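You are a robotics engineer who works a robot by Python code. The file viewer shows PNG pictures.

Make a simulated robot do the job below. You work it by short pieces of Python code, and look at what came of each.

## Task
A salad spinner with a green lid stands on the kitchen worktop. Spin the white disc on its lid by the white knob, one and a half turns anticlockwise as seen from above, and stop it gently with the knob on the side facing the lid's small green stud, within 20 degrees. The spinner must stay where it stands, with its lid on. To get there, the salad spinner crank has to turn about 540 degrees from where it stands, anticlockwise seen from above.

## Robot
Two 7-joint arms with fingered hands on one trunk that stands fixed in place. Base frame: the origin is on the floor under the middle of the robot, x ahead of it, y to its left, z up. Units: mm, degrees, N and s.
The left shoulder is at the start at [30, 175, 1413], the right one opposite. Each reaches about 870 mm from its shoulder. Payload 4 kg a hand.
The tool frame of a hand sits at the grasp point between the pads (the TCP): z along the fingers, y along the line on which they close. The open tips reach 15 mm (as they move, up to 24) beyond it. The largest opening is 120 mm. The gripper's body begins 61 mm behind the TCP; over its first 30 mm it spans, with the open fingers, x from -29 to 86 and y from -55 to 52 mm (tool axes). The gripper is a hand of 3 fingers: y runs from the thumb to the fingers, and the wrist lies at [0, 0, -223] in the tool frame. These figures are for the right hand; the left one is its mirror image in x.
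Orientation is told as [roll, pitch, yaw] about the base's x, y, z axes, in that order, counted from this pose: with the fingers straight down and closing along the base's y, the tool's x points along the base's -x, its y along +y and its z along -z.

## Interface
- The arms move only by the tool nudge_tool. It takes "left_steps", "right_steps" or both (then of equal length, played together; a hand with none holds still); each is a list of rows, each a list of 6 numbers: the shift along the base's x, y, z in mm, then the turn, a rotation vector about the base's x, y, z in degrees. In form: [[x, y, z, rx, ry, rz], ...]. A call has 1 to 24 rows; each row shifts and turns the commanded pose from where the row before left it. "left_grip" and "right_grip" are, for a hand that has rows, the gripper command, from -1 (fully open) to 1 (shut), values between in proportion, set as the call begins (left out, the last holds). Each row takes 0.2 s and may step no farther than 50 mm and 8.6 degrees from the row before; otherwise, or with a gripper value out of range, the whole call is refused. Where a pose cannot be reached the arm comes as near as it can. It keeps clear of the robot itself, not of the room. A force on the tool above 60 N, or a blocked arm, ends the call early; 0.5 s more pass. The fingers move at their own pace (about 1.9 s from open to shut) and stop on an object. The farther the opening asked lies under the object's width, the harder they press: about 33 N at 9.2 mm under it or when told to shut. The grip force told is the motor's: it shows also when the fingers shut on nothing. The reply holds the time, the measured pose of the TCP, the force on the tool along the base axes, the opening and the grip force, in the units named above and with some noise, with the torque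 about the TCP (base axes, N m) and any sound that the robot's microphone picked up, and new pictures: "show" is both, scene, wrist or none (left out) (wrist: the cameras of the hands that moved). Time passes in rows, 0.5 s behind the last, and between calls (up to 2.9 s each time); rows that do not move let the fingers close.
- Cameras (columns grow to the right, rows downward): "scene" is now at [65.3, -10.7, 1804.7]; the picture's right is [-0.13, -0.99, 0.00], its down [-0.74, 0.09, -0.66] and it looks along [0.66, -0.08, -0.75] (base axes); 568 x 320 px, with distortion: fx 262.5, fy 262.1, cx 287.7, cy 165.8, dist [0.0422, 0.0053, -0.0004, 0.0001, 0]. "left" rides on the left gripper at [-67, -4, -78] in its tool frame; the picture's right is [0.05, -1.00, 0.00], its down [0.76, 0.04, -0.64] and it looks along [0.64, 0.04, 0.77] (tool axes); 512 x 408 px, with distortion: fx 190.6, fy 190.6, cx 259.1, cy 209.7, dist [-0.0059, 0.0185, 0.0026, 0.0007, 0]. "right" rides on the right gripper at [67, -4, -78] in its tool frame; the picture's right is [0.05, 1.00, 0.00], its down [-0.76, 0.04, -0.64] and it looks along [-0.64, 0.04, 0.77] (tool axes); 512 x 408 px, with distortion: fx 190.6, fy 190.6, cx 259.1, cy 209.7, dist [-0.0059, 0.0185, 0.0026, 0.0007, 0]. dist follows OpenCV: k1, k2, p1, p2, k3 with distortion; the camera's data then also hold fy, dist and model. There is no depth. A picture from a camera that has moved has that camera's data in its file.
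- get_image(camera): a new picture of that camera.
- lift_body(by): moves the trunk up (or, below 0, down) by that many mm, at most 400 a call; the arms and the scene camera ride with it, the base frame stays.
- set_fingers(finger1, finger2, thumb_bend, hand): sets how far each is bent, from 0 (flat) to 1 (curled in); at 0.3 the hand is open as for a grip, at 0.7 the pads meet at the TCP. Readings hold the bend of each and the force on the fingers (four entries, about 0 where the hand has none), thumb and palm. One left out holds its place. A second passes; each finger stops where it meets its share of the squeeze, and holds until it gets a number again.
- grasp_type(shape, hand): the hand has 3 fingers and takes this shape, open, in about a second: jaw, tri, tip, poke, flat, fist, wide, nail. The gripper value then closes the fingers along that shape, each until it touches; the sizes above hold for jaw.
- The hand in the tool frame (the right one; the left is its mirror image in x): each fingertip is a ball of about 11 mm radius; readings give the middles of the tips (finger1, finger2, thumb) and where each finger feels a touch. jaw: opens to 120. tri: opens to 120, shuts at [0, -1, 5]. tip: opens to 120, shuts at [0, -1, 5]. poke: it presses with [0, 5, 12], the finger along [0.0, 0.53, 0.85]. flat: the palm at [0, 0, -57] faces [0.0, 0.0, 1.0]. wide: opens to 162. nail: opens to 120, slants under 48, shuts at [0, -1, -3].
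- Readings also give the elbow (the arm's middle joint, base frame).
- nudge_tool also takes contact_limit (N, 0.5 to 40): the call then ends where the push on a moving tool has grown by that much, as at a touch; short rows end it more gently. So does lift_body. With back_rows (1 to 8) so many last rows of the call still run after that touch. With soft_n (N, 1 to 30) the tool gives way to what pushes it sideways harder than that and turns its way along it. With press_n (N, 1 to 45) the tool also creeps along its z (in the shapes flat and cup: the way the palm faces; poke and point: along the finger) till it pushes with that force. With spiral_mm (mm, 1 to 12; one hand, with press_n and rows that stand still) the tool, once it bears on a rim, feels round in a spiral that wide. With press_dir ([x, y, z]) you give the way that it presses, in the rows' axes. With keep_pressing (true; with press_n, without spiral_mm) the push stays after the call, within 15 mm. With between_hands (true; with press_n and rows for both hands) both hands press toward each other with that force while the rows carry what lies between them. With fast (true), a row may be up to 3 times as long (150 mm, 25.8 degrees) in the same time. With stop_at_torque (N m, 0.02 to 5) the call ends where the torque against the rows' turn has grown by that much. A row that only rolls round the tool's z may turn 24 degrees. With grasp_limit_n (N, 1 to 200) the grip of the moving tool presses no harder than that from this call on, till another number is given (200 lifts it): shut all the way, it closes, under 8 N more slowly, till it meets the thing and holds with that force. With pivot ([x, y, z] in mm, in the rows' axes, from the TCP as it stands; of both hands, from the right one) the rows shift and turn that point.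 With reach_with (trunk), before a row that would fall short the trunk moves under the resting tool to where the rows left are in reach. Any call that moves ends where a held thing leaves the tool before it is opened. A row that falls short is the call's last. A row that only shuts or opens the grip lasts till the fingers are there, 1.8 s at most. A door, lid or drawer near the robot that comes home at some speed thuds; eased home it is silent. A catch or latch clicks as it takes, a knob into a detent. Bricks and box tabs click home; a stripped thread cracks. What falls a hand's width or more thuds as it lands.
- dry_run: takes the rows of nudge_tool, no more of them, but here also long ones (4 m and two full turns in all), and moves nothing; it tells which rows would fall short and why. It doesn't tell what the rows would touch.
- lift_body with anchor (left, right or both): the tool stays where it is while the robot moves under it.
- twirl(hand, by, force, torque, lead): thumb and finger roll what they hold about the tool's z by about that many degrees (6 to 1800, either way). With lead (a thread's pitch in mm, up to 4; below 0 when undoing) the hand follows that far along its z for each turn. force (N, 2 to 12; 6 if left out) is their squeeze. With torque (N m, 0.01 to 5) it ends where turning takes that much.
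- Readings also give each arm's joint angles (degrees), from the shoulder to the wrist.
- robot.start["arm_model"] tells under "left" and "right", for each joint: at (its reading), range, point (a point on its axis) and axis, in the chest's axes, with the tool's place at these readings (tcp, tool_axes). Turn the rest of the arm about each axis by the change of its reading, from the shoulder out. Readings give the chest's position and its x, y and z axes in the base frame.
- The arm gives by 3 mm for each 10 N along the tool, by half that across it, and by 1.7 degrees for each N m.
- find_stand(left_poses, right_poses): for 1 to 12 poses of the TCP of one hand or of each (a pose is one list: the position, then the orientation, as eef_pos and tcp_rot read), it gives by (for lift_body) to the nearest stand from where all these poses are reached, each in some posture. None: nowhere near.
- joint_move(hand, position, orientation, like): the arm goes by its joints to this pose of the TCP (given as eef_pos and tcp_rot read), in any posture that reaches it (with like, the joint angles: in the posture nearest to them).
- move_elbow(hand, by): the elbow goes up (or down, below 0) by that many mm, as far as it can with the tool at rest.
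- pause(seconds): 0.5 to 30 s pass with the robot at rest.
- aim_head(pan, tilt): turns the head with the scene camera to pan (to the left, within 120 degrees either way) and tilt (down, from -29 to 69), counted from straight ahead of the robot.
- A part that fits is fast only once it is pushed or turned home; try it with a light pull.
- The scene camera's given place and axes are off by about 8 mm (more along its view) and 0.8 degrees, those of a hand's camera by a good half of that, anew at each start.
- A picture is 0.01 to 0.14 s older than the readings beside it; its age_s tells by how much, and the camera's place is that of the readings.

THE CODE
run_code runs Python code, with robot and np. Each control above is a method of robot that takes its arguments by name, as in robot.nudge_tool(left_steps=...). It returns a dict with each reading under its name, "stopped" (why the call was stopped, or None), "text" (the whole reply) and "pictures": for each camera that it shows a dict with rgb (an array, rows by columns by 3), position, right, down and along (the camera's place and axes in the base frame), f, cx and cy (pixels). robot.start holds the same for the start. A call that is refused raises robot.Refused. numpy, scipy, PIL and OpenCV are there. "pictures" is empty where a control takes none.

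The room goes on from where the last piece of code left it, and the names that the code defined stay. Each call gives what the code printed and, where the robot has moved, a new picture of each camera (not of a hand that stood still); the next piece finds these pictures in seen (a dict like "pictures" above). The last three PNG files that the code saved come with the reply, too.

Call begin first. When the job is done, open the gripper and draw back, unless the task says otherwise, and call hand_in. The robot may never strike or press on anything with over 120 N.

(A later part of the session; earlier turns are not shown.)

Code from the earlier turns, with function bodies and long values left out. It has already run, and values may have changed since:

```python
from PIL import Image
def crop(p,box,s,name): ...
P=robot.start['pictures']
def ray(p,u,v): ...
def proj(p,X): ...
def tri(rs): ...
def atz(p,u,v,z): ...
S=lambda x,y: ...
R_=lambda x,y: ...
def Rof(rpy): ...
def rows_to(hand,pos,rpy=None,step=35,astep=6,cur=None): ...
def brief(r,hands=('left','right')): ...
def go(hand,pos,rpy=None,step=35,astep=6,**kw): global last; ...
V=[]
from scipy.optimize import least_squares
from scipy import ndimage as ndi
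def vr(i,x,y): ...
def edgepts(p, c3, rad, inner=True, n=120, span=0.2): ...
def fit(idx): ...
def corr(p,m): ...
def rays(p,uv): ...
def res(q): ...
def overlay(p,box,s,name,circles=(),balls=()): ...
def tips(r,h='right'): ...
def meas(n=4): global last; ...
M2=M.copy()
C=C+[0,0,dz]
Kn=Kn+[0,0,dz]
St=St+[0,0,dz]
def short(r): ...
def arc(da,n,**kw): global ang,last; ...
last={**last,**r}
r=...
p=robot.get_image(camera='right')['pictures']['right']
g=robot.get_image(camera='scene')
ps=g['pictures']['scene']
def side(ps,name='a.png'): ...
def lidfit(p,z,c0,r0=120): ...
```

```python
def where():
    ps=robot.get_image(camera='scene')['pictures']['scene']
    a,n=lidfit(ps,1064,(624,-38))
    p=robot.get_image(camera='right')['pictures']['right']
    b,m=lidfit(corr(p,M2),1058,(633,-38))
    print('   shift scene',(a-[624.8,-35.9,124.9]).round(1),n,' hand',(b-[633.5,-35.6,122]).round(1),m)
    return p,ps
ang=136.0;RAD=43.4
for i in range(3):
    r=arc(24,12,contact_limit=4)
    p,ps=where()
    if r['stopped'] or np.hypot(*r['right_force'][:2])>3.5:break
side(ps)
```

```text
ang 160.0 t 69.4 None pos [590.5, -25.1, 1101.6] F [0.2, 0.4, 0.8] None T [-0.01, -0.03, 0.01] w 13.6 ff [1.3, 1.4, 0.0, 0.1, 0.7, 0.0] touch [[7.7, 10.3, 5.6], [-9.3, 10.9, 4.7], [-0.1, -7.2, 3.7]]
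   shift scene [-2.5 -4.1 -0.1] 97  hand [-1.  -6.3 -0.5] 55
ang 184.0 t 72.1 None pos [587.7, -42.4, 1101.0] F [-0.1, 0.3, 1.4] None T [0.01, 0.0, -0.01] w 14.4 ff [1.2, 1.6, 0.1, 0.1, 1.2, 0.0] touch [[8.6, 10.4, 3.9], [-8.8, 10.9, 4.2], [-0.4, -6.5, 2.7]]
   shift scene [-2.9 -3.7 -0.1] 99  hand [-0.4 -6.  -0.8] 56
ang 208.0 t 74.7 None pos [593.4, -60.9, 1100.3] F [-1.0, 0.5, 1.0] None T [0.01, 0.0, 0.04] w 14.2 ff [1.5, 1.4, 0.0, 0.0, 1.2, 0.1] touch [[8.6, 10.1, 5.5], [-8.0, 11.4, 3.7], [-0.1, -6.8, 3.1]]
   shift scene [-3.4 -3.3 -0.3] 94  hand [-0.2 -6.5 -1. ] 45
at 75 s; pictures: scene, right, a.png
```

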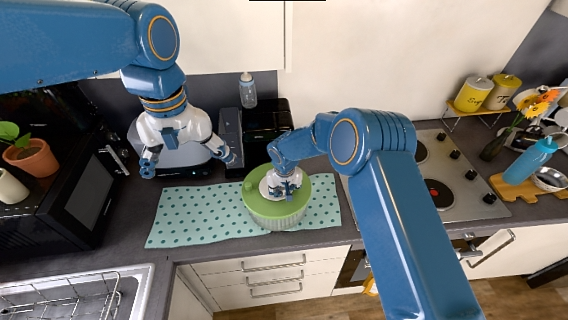

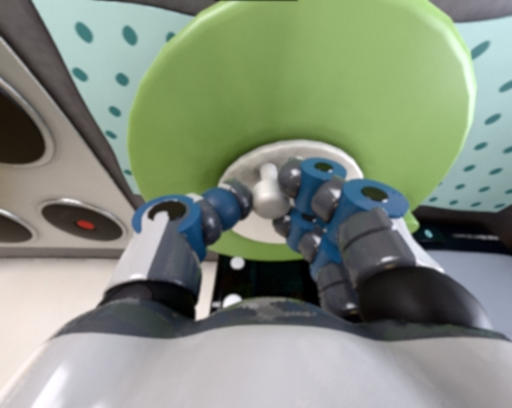

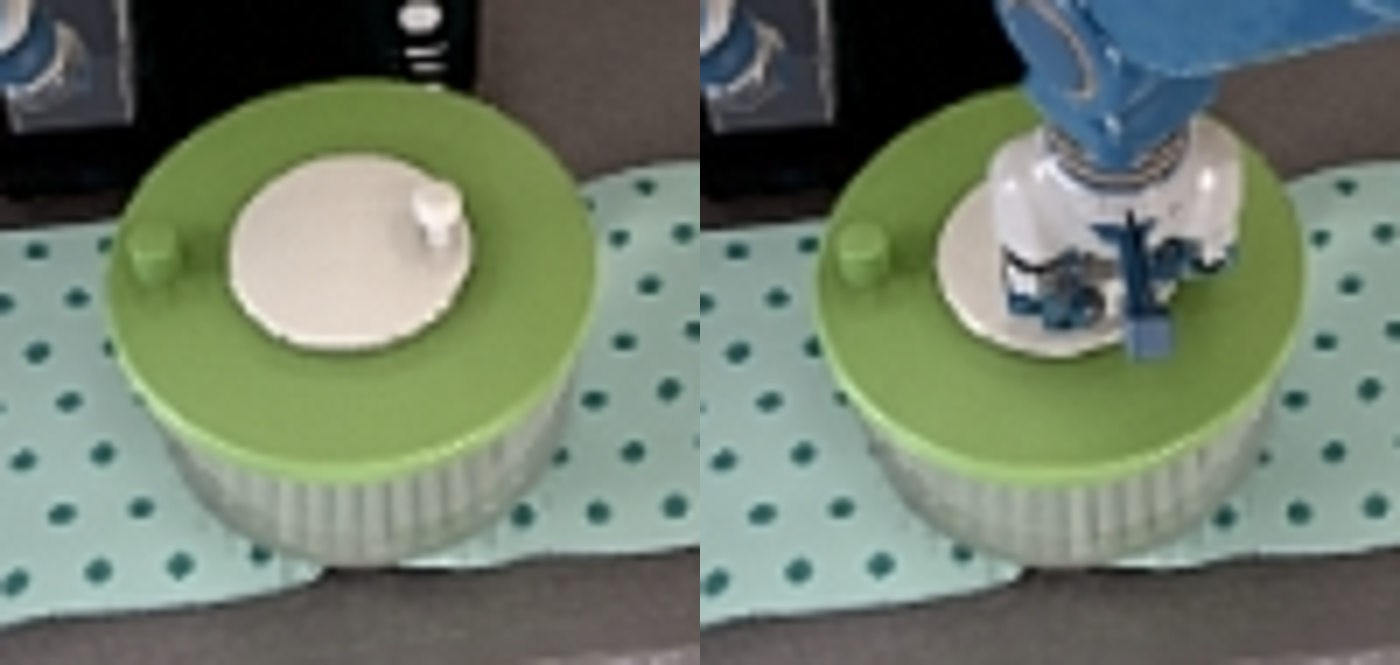

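```python
RAD=44.0
for i in range(5):
    r=arc(24,12,contact_limit=4)
    p,ps=where()
    if r['stopped'] or np.hypot(*r['right_force'][:2])>3.5:break
side(ps)
```

```text
ang 232.0 t 77.6 None pos [605.4, -74.3, 1100.2] F [0.6, 1.0, 0.1] None T [-0.04, 0.01, 0.01] w 13.8 ff [1.4, 1.5, 0.1, 0.0, 0.9, 0.0] touch [[8.9, 11.4, 6.1], [-8.9, 10.5, 2.9], [-0.3, -6.3, 3.9]]
   shift scene [-2.8 -3.7  0. ] 91  hand [ 0.9 -5.6 -1. ] 41
ang 256.0 t 80.4 None pos [621.3, -81.3, 1100.4] F [-0.6, 0.6, 1.1] None T [0.0, -0.02, 0.01] w 13.4 ff [1.6, 0.9, 0.1, 0.1, 1.6, 0.0] touch [[8.8, 9.0, 6.1], [-9.2, 9.5, 4.7], [-0.9, -7.8, 4.1]]
   shift scene [-2.9 -2.9 -0.2] 91  hand [ 0.  -5.7 -1. ] 36
ang 280.0 t 83.2 None pos [637.2, -82.4, 1100.5] F [-0.9, -0.3, -0.1] None T [-0.01, 0.03, 0.02] w 13.1 ff [1.6, 1.2, 0.0, 0.0, 1.6, 0.1] touch [[9.1, 9.5, 6.3], [-9.5, 10.4, 3.7], [-1.0, -8.2, 4.0]]
   shift scene [-1.1 -2.3 -0.5] 94  hand [ 1.7 -6.8 -2.5] 31
ang 304.0 t 85.9 None pos [656.4, -76.9, 1099.7] F [-1.0, -0.4, 0.0] None T [0.0, 0.0, 0.01] w 13.5 ff [1.5, 0.6, 0.0, 0.0, 1.6, 0.0] touch [[8.0, 9.5, 6.9], [-8.6, 9.4, 2.0], [-0.2, -8.0, 3.9]]
   shift scene [-0.7 -1.2 -0.7] 96  hand [ 2.6 -5.6 -2.8] 29
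ang 328.0 t 88.8 None pos [669.1, -63.5, 1101.1] F [-0.7, -0.8, 1.2] None T [-0.01, -0.01, 0.0] w 13.3 ff [1.1, 0.6, 0.1, 0.0, 1.5, 0.0] touch [[7.9, 8.5, 6.2], [-8.8, 10.0, 3.0], [-0.3, -8.1, 3.6]]
   shift scene [-1.   0.5 -0.5] 98  hand [ 2.5 -3.5 -1.5] 25
at 89 s; pictures: scene, right, a.png
```

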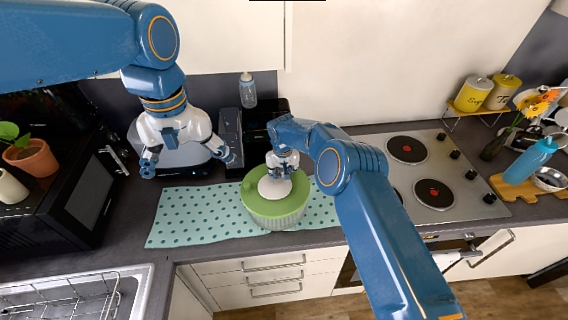

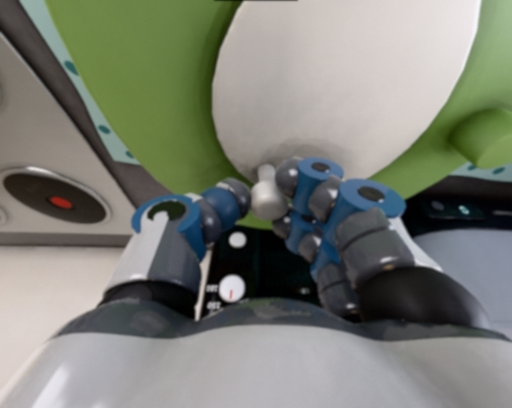

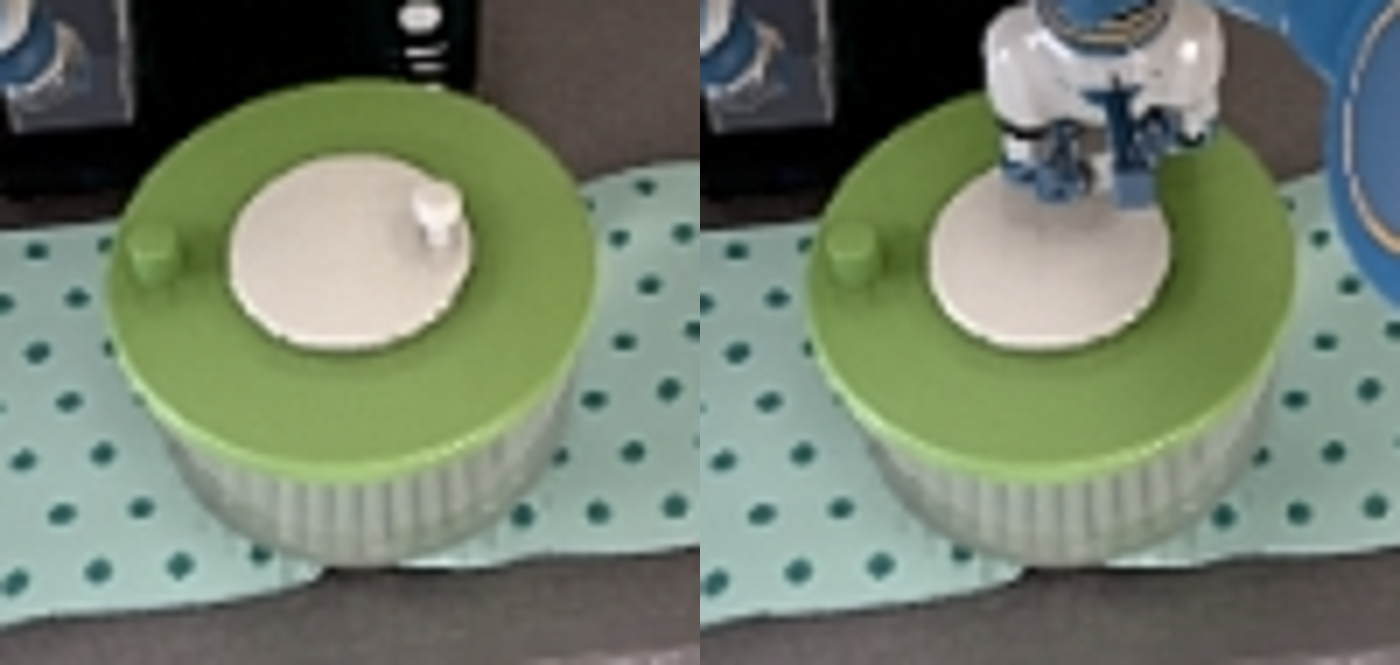

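```python
ang=322.0;RAD=44.8
for da,n in ((26,13),(26,13),(26,13),(26,13),(14,10),(6,8)):
    r=arc(da,n,contact_limit=4)
    p,ps=where()
    if r['stopped'] or np.hypot(*r['right_force'][:2])>3.5:break
meas(4)
p,ps=where()
side(ps)
```

```text
ang 348.0 t 91.8 None pos [678.2, -45.8, 1101.2] F [0.4, 0.7, -0.4] None T [-0.01, -0.03, -0.03] w 13.9 ff [0.7, 1.0, 0.1, 0.1, 1.8, 0.0] touch [[8.9, 8.5, 5.0], [-9.6, 8.7, 4.1], [-1.0, -8.3, 4.2]]
   shift scene [-2.9  1.2 -0.8] 86  hand [ 0.7 -4.  -0.9] 23
ang 374.0 t 94.6 None pos [677.1, -25.4, 1099.7] F [1.3, -0.8, -0.4] None T [0.01, -0.02, 0.04] w 13.2 ff [0.9, 1.5, 0.1, 0.0, 2.1, 0.0] touch [[8.6, 8.9, 5.1], [-7.9, 10.3, 3.6], [0.0, -6.9, 3.8]]
   shift scene [-4.6  1.7 -1.6] 68  hand [-9.9 -5.   4.7] 25
ang 400.0 t 97.7 None pos [668.5, -6.3, 1100.6] F [-0.3, 0.5, 0.3] None T [0.01, -0.01, 0.03] w 12.0 ff [0.5, 1.0, 0.0, 0.0, 1.1, 0.0] touch [[7.7, 8.1, 5.8], [-9.1, 10.3, 4.1], [-1.2, -7.4, 5.5]]
   shift scene [-5.   0.6 -1.6] 58  hand [-2.4 -3.5  0.8] 28
ang 426.0 t 100.5 None pos [653.9, 5.7, 1100.6] F [-0.9, -0.8, -1.1] None T [0.01, -0.01, -0.02] w 11.2 ff [0.4, 0.3, 0.1, 0.0, 1.0, 0.0] touch [[7.6, 10.0, 6.4], None, [-0.9, -6.4, 5.3]]
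   shift scene [-5.1  0.9 -1.7] 59  hand [-4.  -3.4  0.9] 30
ang 440.0 t 102.8 None pos [640.6, 9.2, 1101.3] F [0.7, -0.7, 0.7] None T [0.03, -0.01, 0.01] w 11.2 ff [0.4, 0.6, 0.0, 0.1, 0.8, 0.0] touch [[8.5, 9.3, 6.7], [-7.5, 11.1, 4.0], [-0.7, -6.8, 4.8]]
   shift scene [-3.5  0.  -0.5] 64  hand [-4.1 -5.3  1.6] 33
ang 446.0 t 104.8 None pos [637.4, 9.9, 1100.0] F [0.3, -0.5, 0.2] None T [0.0, 0.0, 0.03] w 12.3 ff [0.3, 0.6, 0.1, 0.0, 1.1, 0.0] touch [[7.5, 9.3, 6.1], [-7.6, 9.4, 4.4], [1.9, -7.4, 4.6]]
   shift scene [-2.1 -0.2  0.5] 64  hand [-1.3 -5.8  3.3] 34
mean pos [ 637.4    9.9 1100. ] [ 0.1 -9.9 -0.2] F [-0.08 -0.62  0.4 ]
   shift scene [-2.  -0.1  0.6] 64  hand [-1.1 -5.7  3.2] 34
at 107 s; pictures: scene, right, a.png
```

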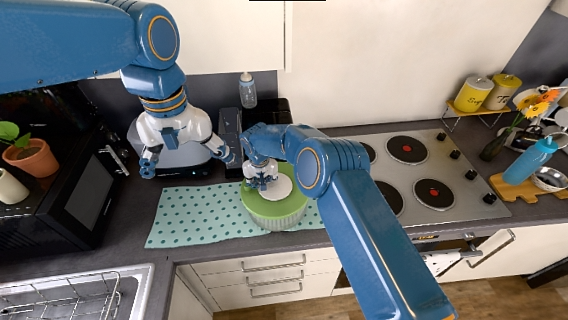

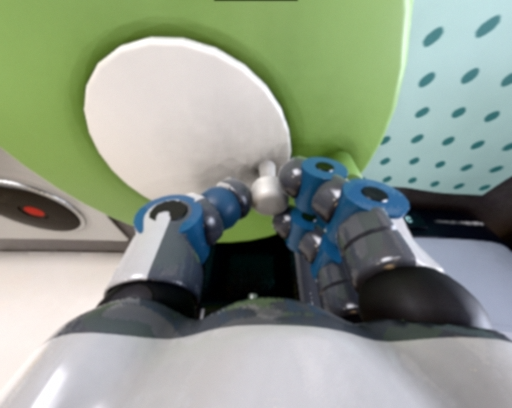

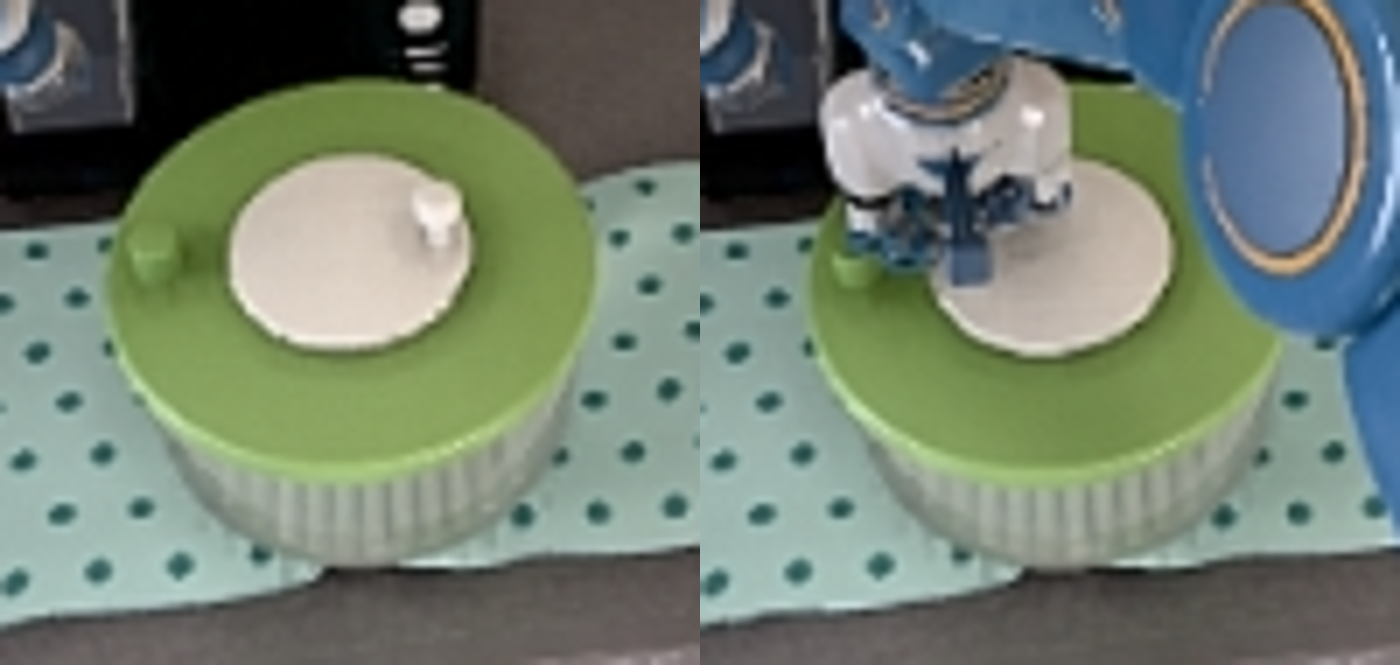

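```python
r=arc(3,4,contact_limit=4)
r=robot.pause(seconds=1.5)
r=robot.nudge_tool(right_steps=[[0]*6]*8,right_grip=0.45);last={**last,**r};short(r);print(r['right_fingertips'])
if r['right_width']>26:
    r=robot.nudge_tool(right_steps=[[0,0,3,0,0,0]]*12,contact_limit=3);last={**last,**r};short(r)
    if not r['stopped']:
        r=go('right',[620,0,1190],[0,-5,0],step=15)
        r=go('right',[580,-40,1195],[0,0,0],step=20,right_grip=-1)
        robot.pause(seconds=1.5)
        W=[robot.get_image(camera='right')['pictures']['right']]
        c=proj(W[0],C)[0].astype(int);wb=[(c[0]-120,c[1]-100,c[0]+120,c[1]+100)]
        crop(W[0],wb[0],5,'w0.png');print(wb)
```

```text
ang 449.0 t 108.2 None pos [634.6, 9.7, 1100.7] F [0.8, -0.6, 0.4] None T [0.01, 0.0, -0.03] w 12.3 ff [0.4, 0.5, 0.0, 0.1, 1.1, 0.0] touch [None, [-7.9, 8.3, 3.9], [-0.7, -6.7, 5.2]]
t 112.4 None pos [634.5, 9.9, 1100.8] F [0.0, -0.4, -0.2] [0.05, -0.12, -0.06] T [-0.01, 0.02, 0.03] w 32.2 ff [0.1, 0.0, 0.0, 0.0, 0.1, 0.1] touch None
[[15.6, 26.8, 5.3], [-16.1, 26.8, 4.4], [-0.3, -27.8, 3.6]]
t 115.2 None pos [633.9, 9.8, 1136.6] F [0.4, -0.3, 0.0] None T [0.01, -0.02, -0.02] w 32.2 ff [0.0, 0.0, 0.0, 0.0, 0.0, 0.0] touch None
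t 116.5 stopped None
  right [621.4, 0.0, 1189.1] [-0.1, -4.8, 0.3] F [0.5, 0.4, 0.2] T [-0.03, -0.02, 0.0] w 32.2 g 0.0 j [-14.1, 68.7, 4.3, 56.8, -29.2, 58.8, -59.3]
t 118.1 stopped None
  right [578.5, -40.5, 1194.1] [-0.1, -0.4, -0.2] F [-0.3, 0.3, -0.1] T [0.0, -0.02, -0.01] w 117.6 g 0.0 j [-10.8, 60.4, 4.2, 70.9, -28.4, 56.6, -59.4]
[(np.int64(142), np.int64(78), np.int64(382), np.int64(278))]
at 120 s; pictures: scene, right, w0.png
```

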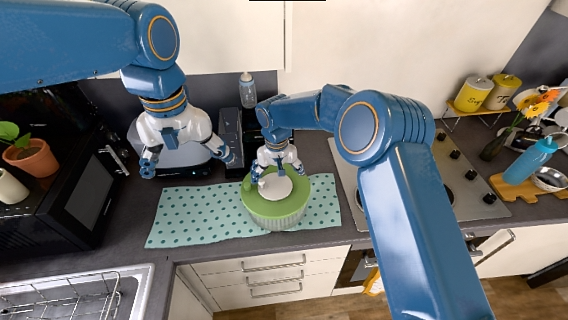

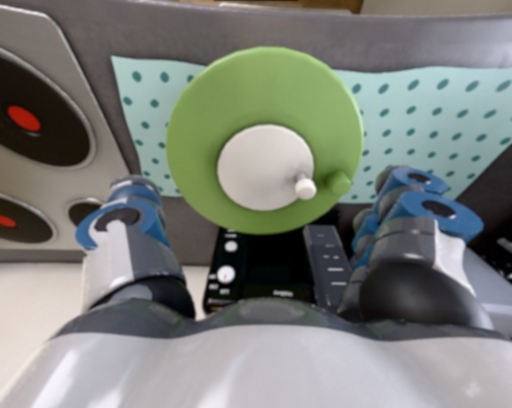

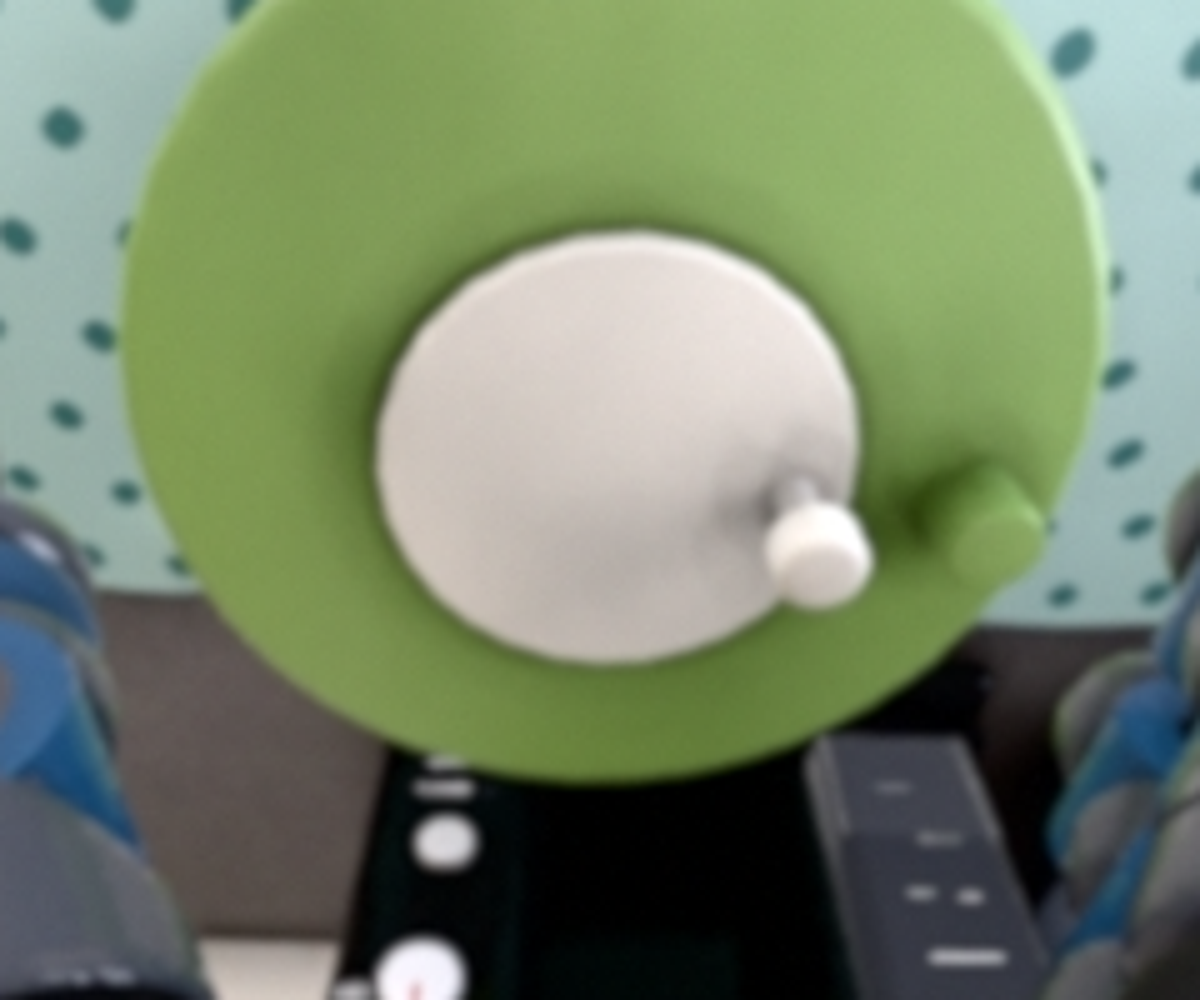

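```python
pc=corr(W[0],M2)
e=edgepts(pc,C,60,span=.3);X=np.array([atz(pc,u,v,C[2]) for a,u,v in e])
cc=least_squares(lambda q:np.hypot(*(X[:,:2]-q[:2]).T)-q[2],[634,-33,60],loss='soft_l1').x;print('disc',cc.round(1))
for n,(x,y),z in (('knob',(822,572),Kn[2]),('stud',(996,547),St[2])):
    Y=atz(pc,wb[0][0]+x/5-.5,wb[0][1]+y/5-.5,z);d=Y[:2]-cc[:2];print(n,Y.round(1),np.hypot(*d).round(1),np.degrees(np.arctan2(d[1],d[0])).round(1))
r=go('right',[420,-260,1380],[0,0,0],step=30)
robot.pause(seconds=2)
ps=robot.get_image(camera='scene')['pictures']['scene'];side(ps);print(lidfit(ps,1064,(624,-36)),lidfit(P['scene'],1064,(624,-36)))
```

```text
disc [632.1 -33.9  59.6]
knob [ 631.2   10.5 1103.1] 44.4 91.2
stud [ 640.    61.7 1075.9] 95.9 85.3
t 122.8 stopped None
  right [419.6, -261.3, 1381.6] [0.1, 0.2, -0.1] F [0.3, -0.7, -0.2] T [0.03, -0.04, -0.01] w 117.6 g 0.1 j [5.8, 11.5, 4.0, 106.0, -23.2, 64.0, -81.2]
(array([623.3, -36.7, 125.1]), 120) (array([624.8, -35.9, 124.9]), 120)
at 125 s; pictures: scene, right, a.png
```

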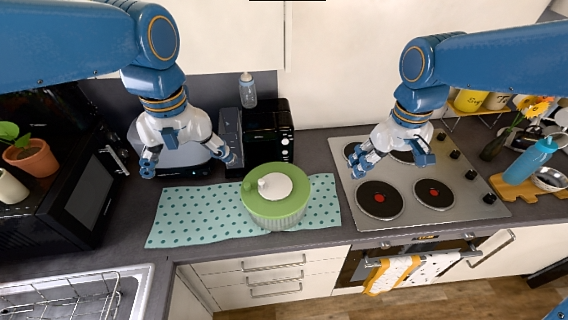

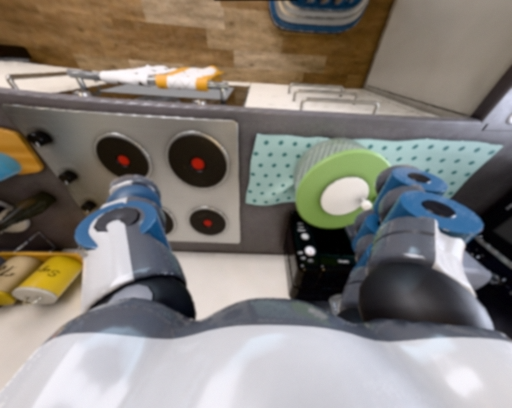

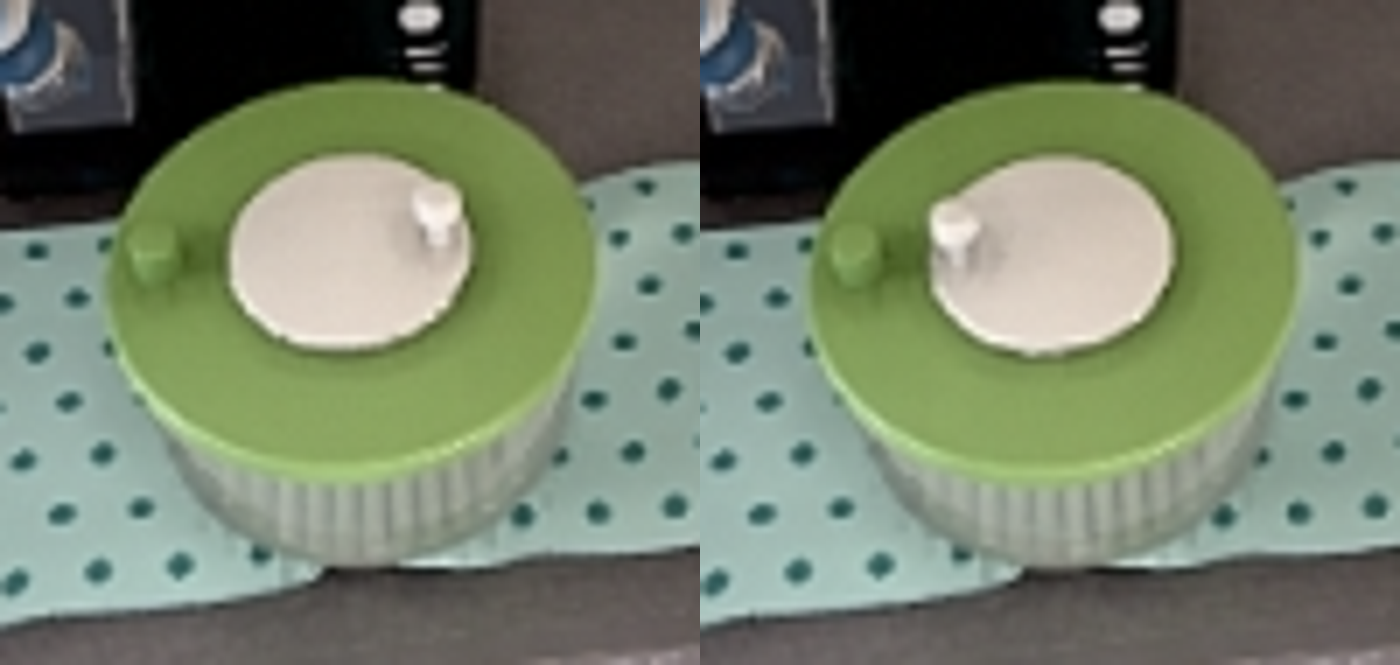

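Request:
hand_in()

```text
Handed in.
```

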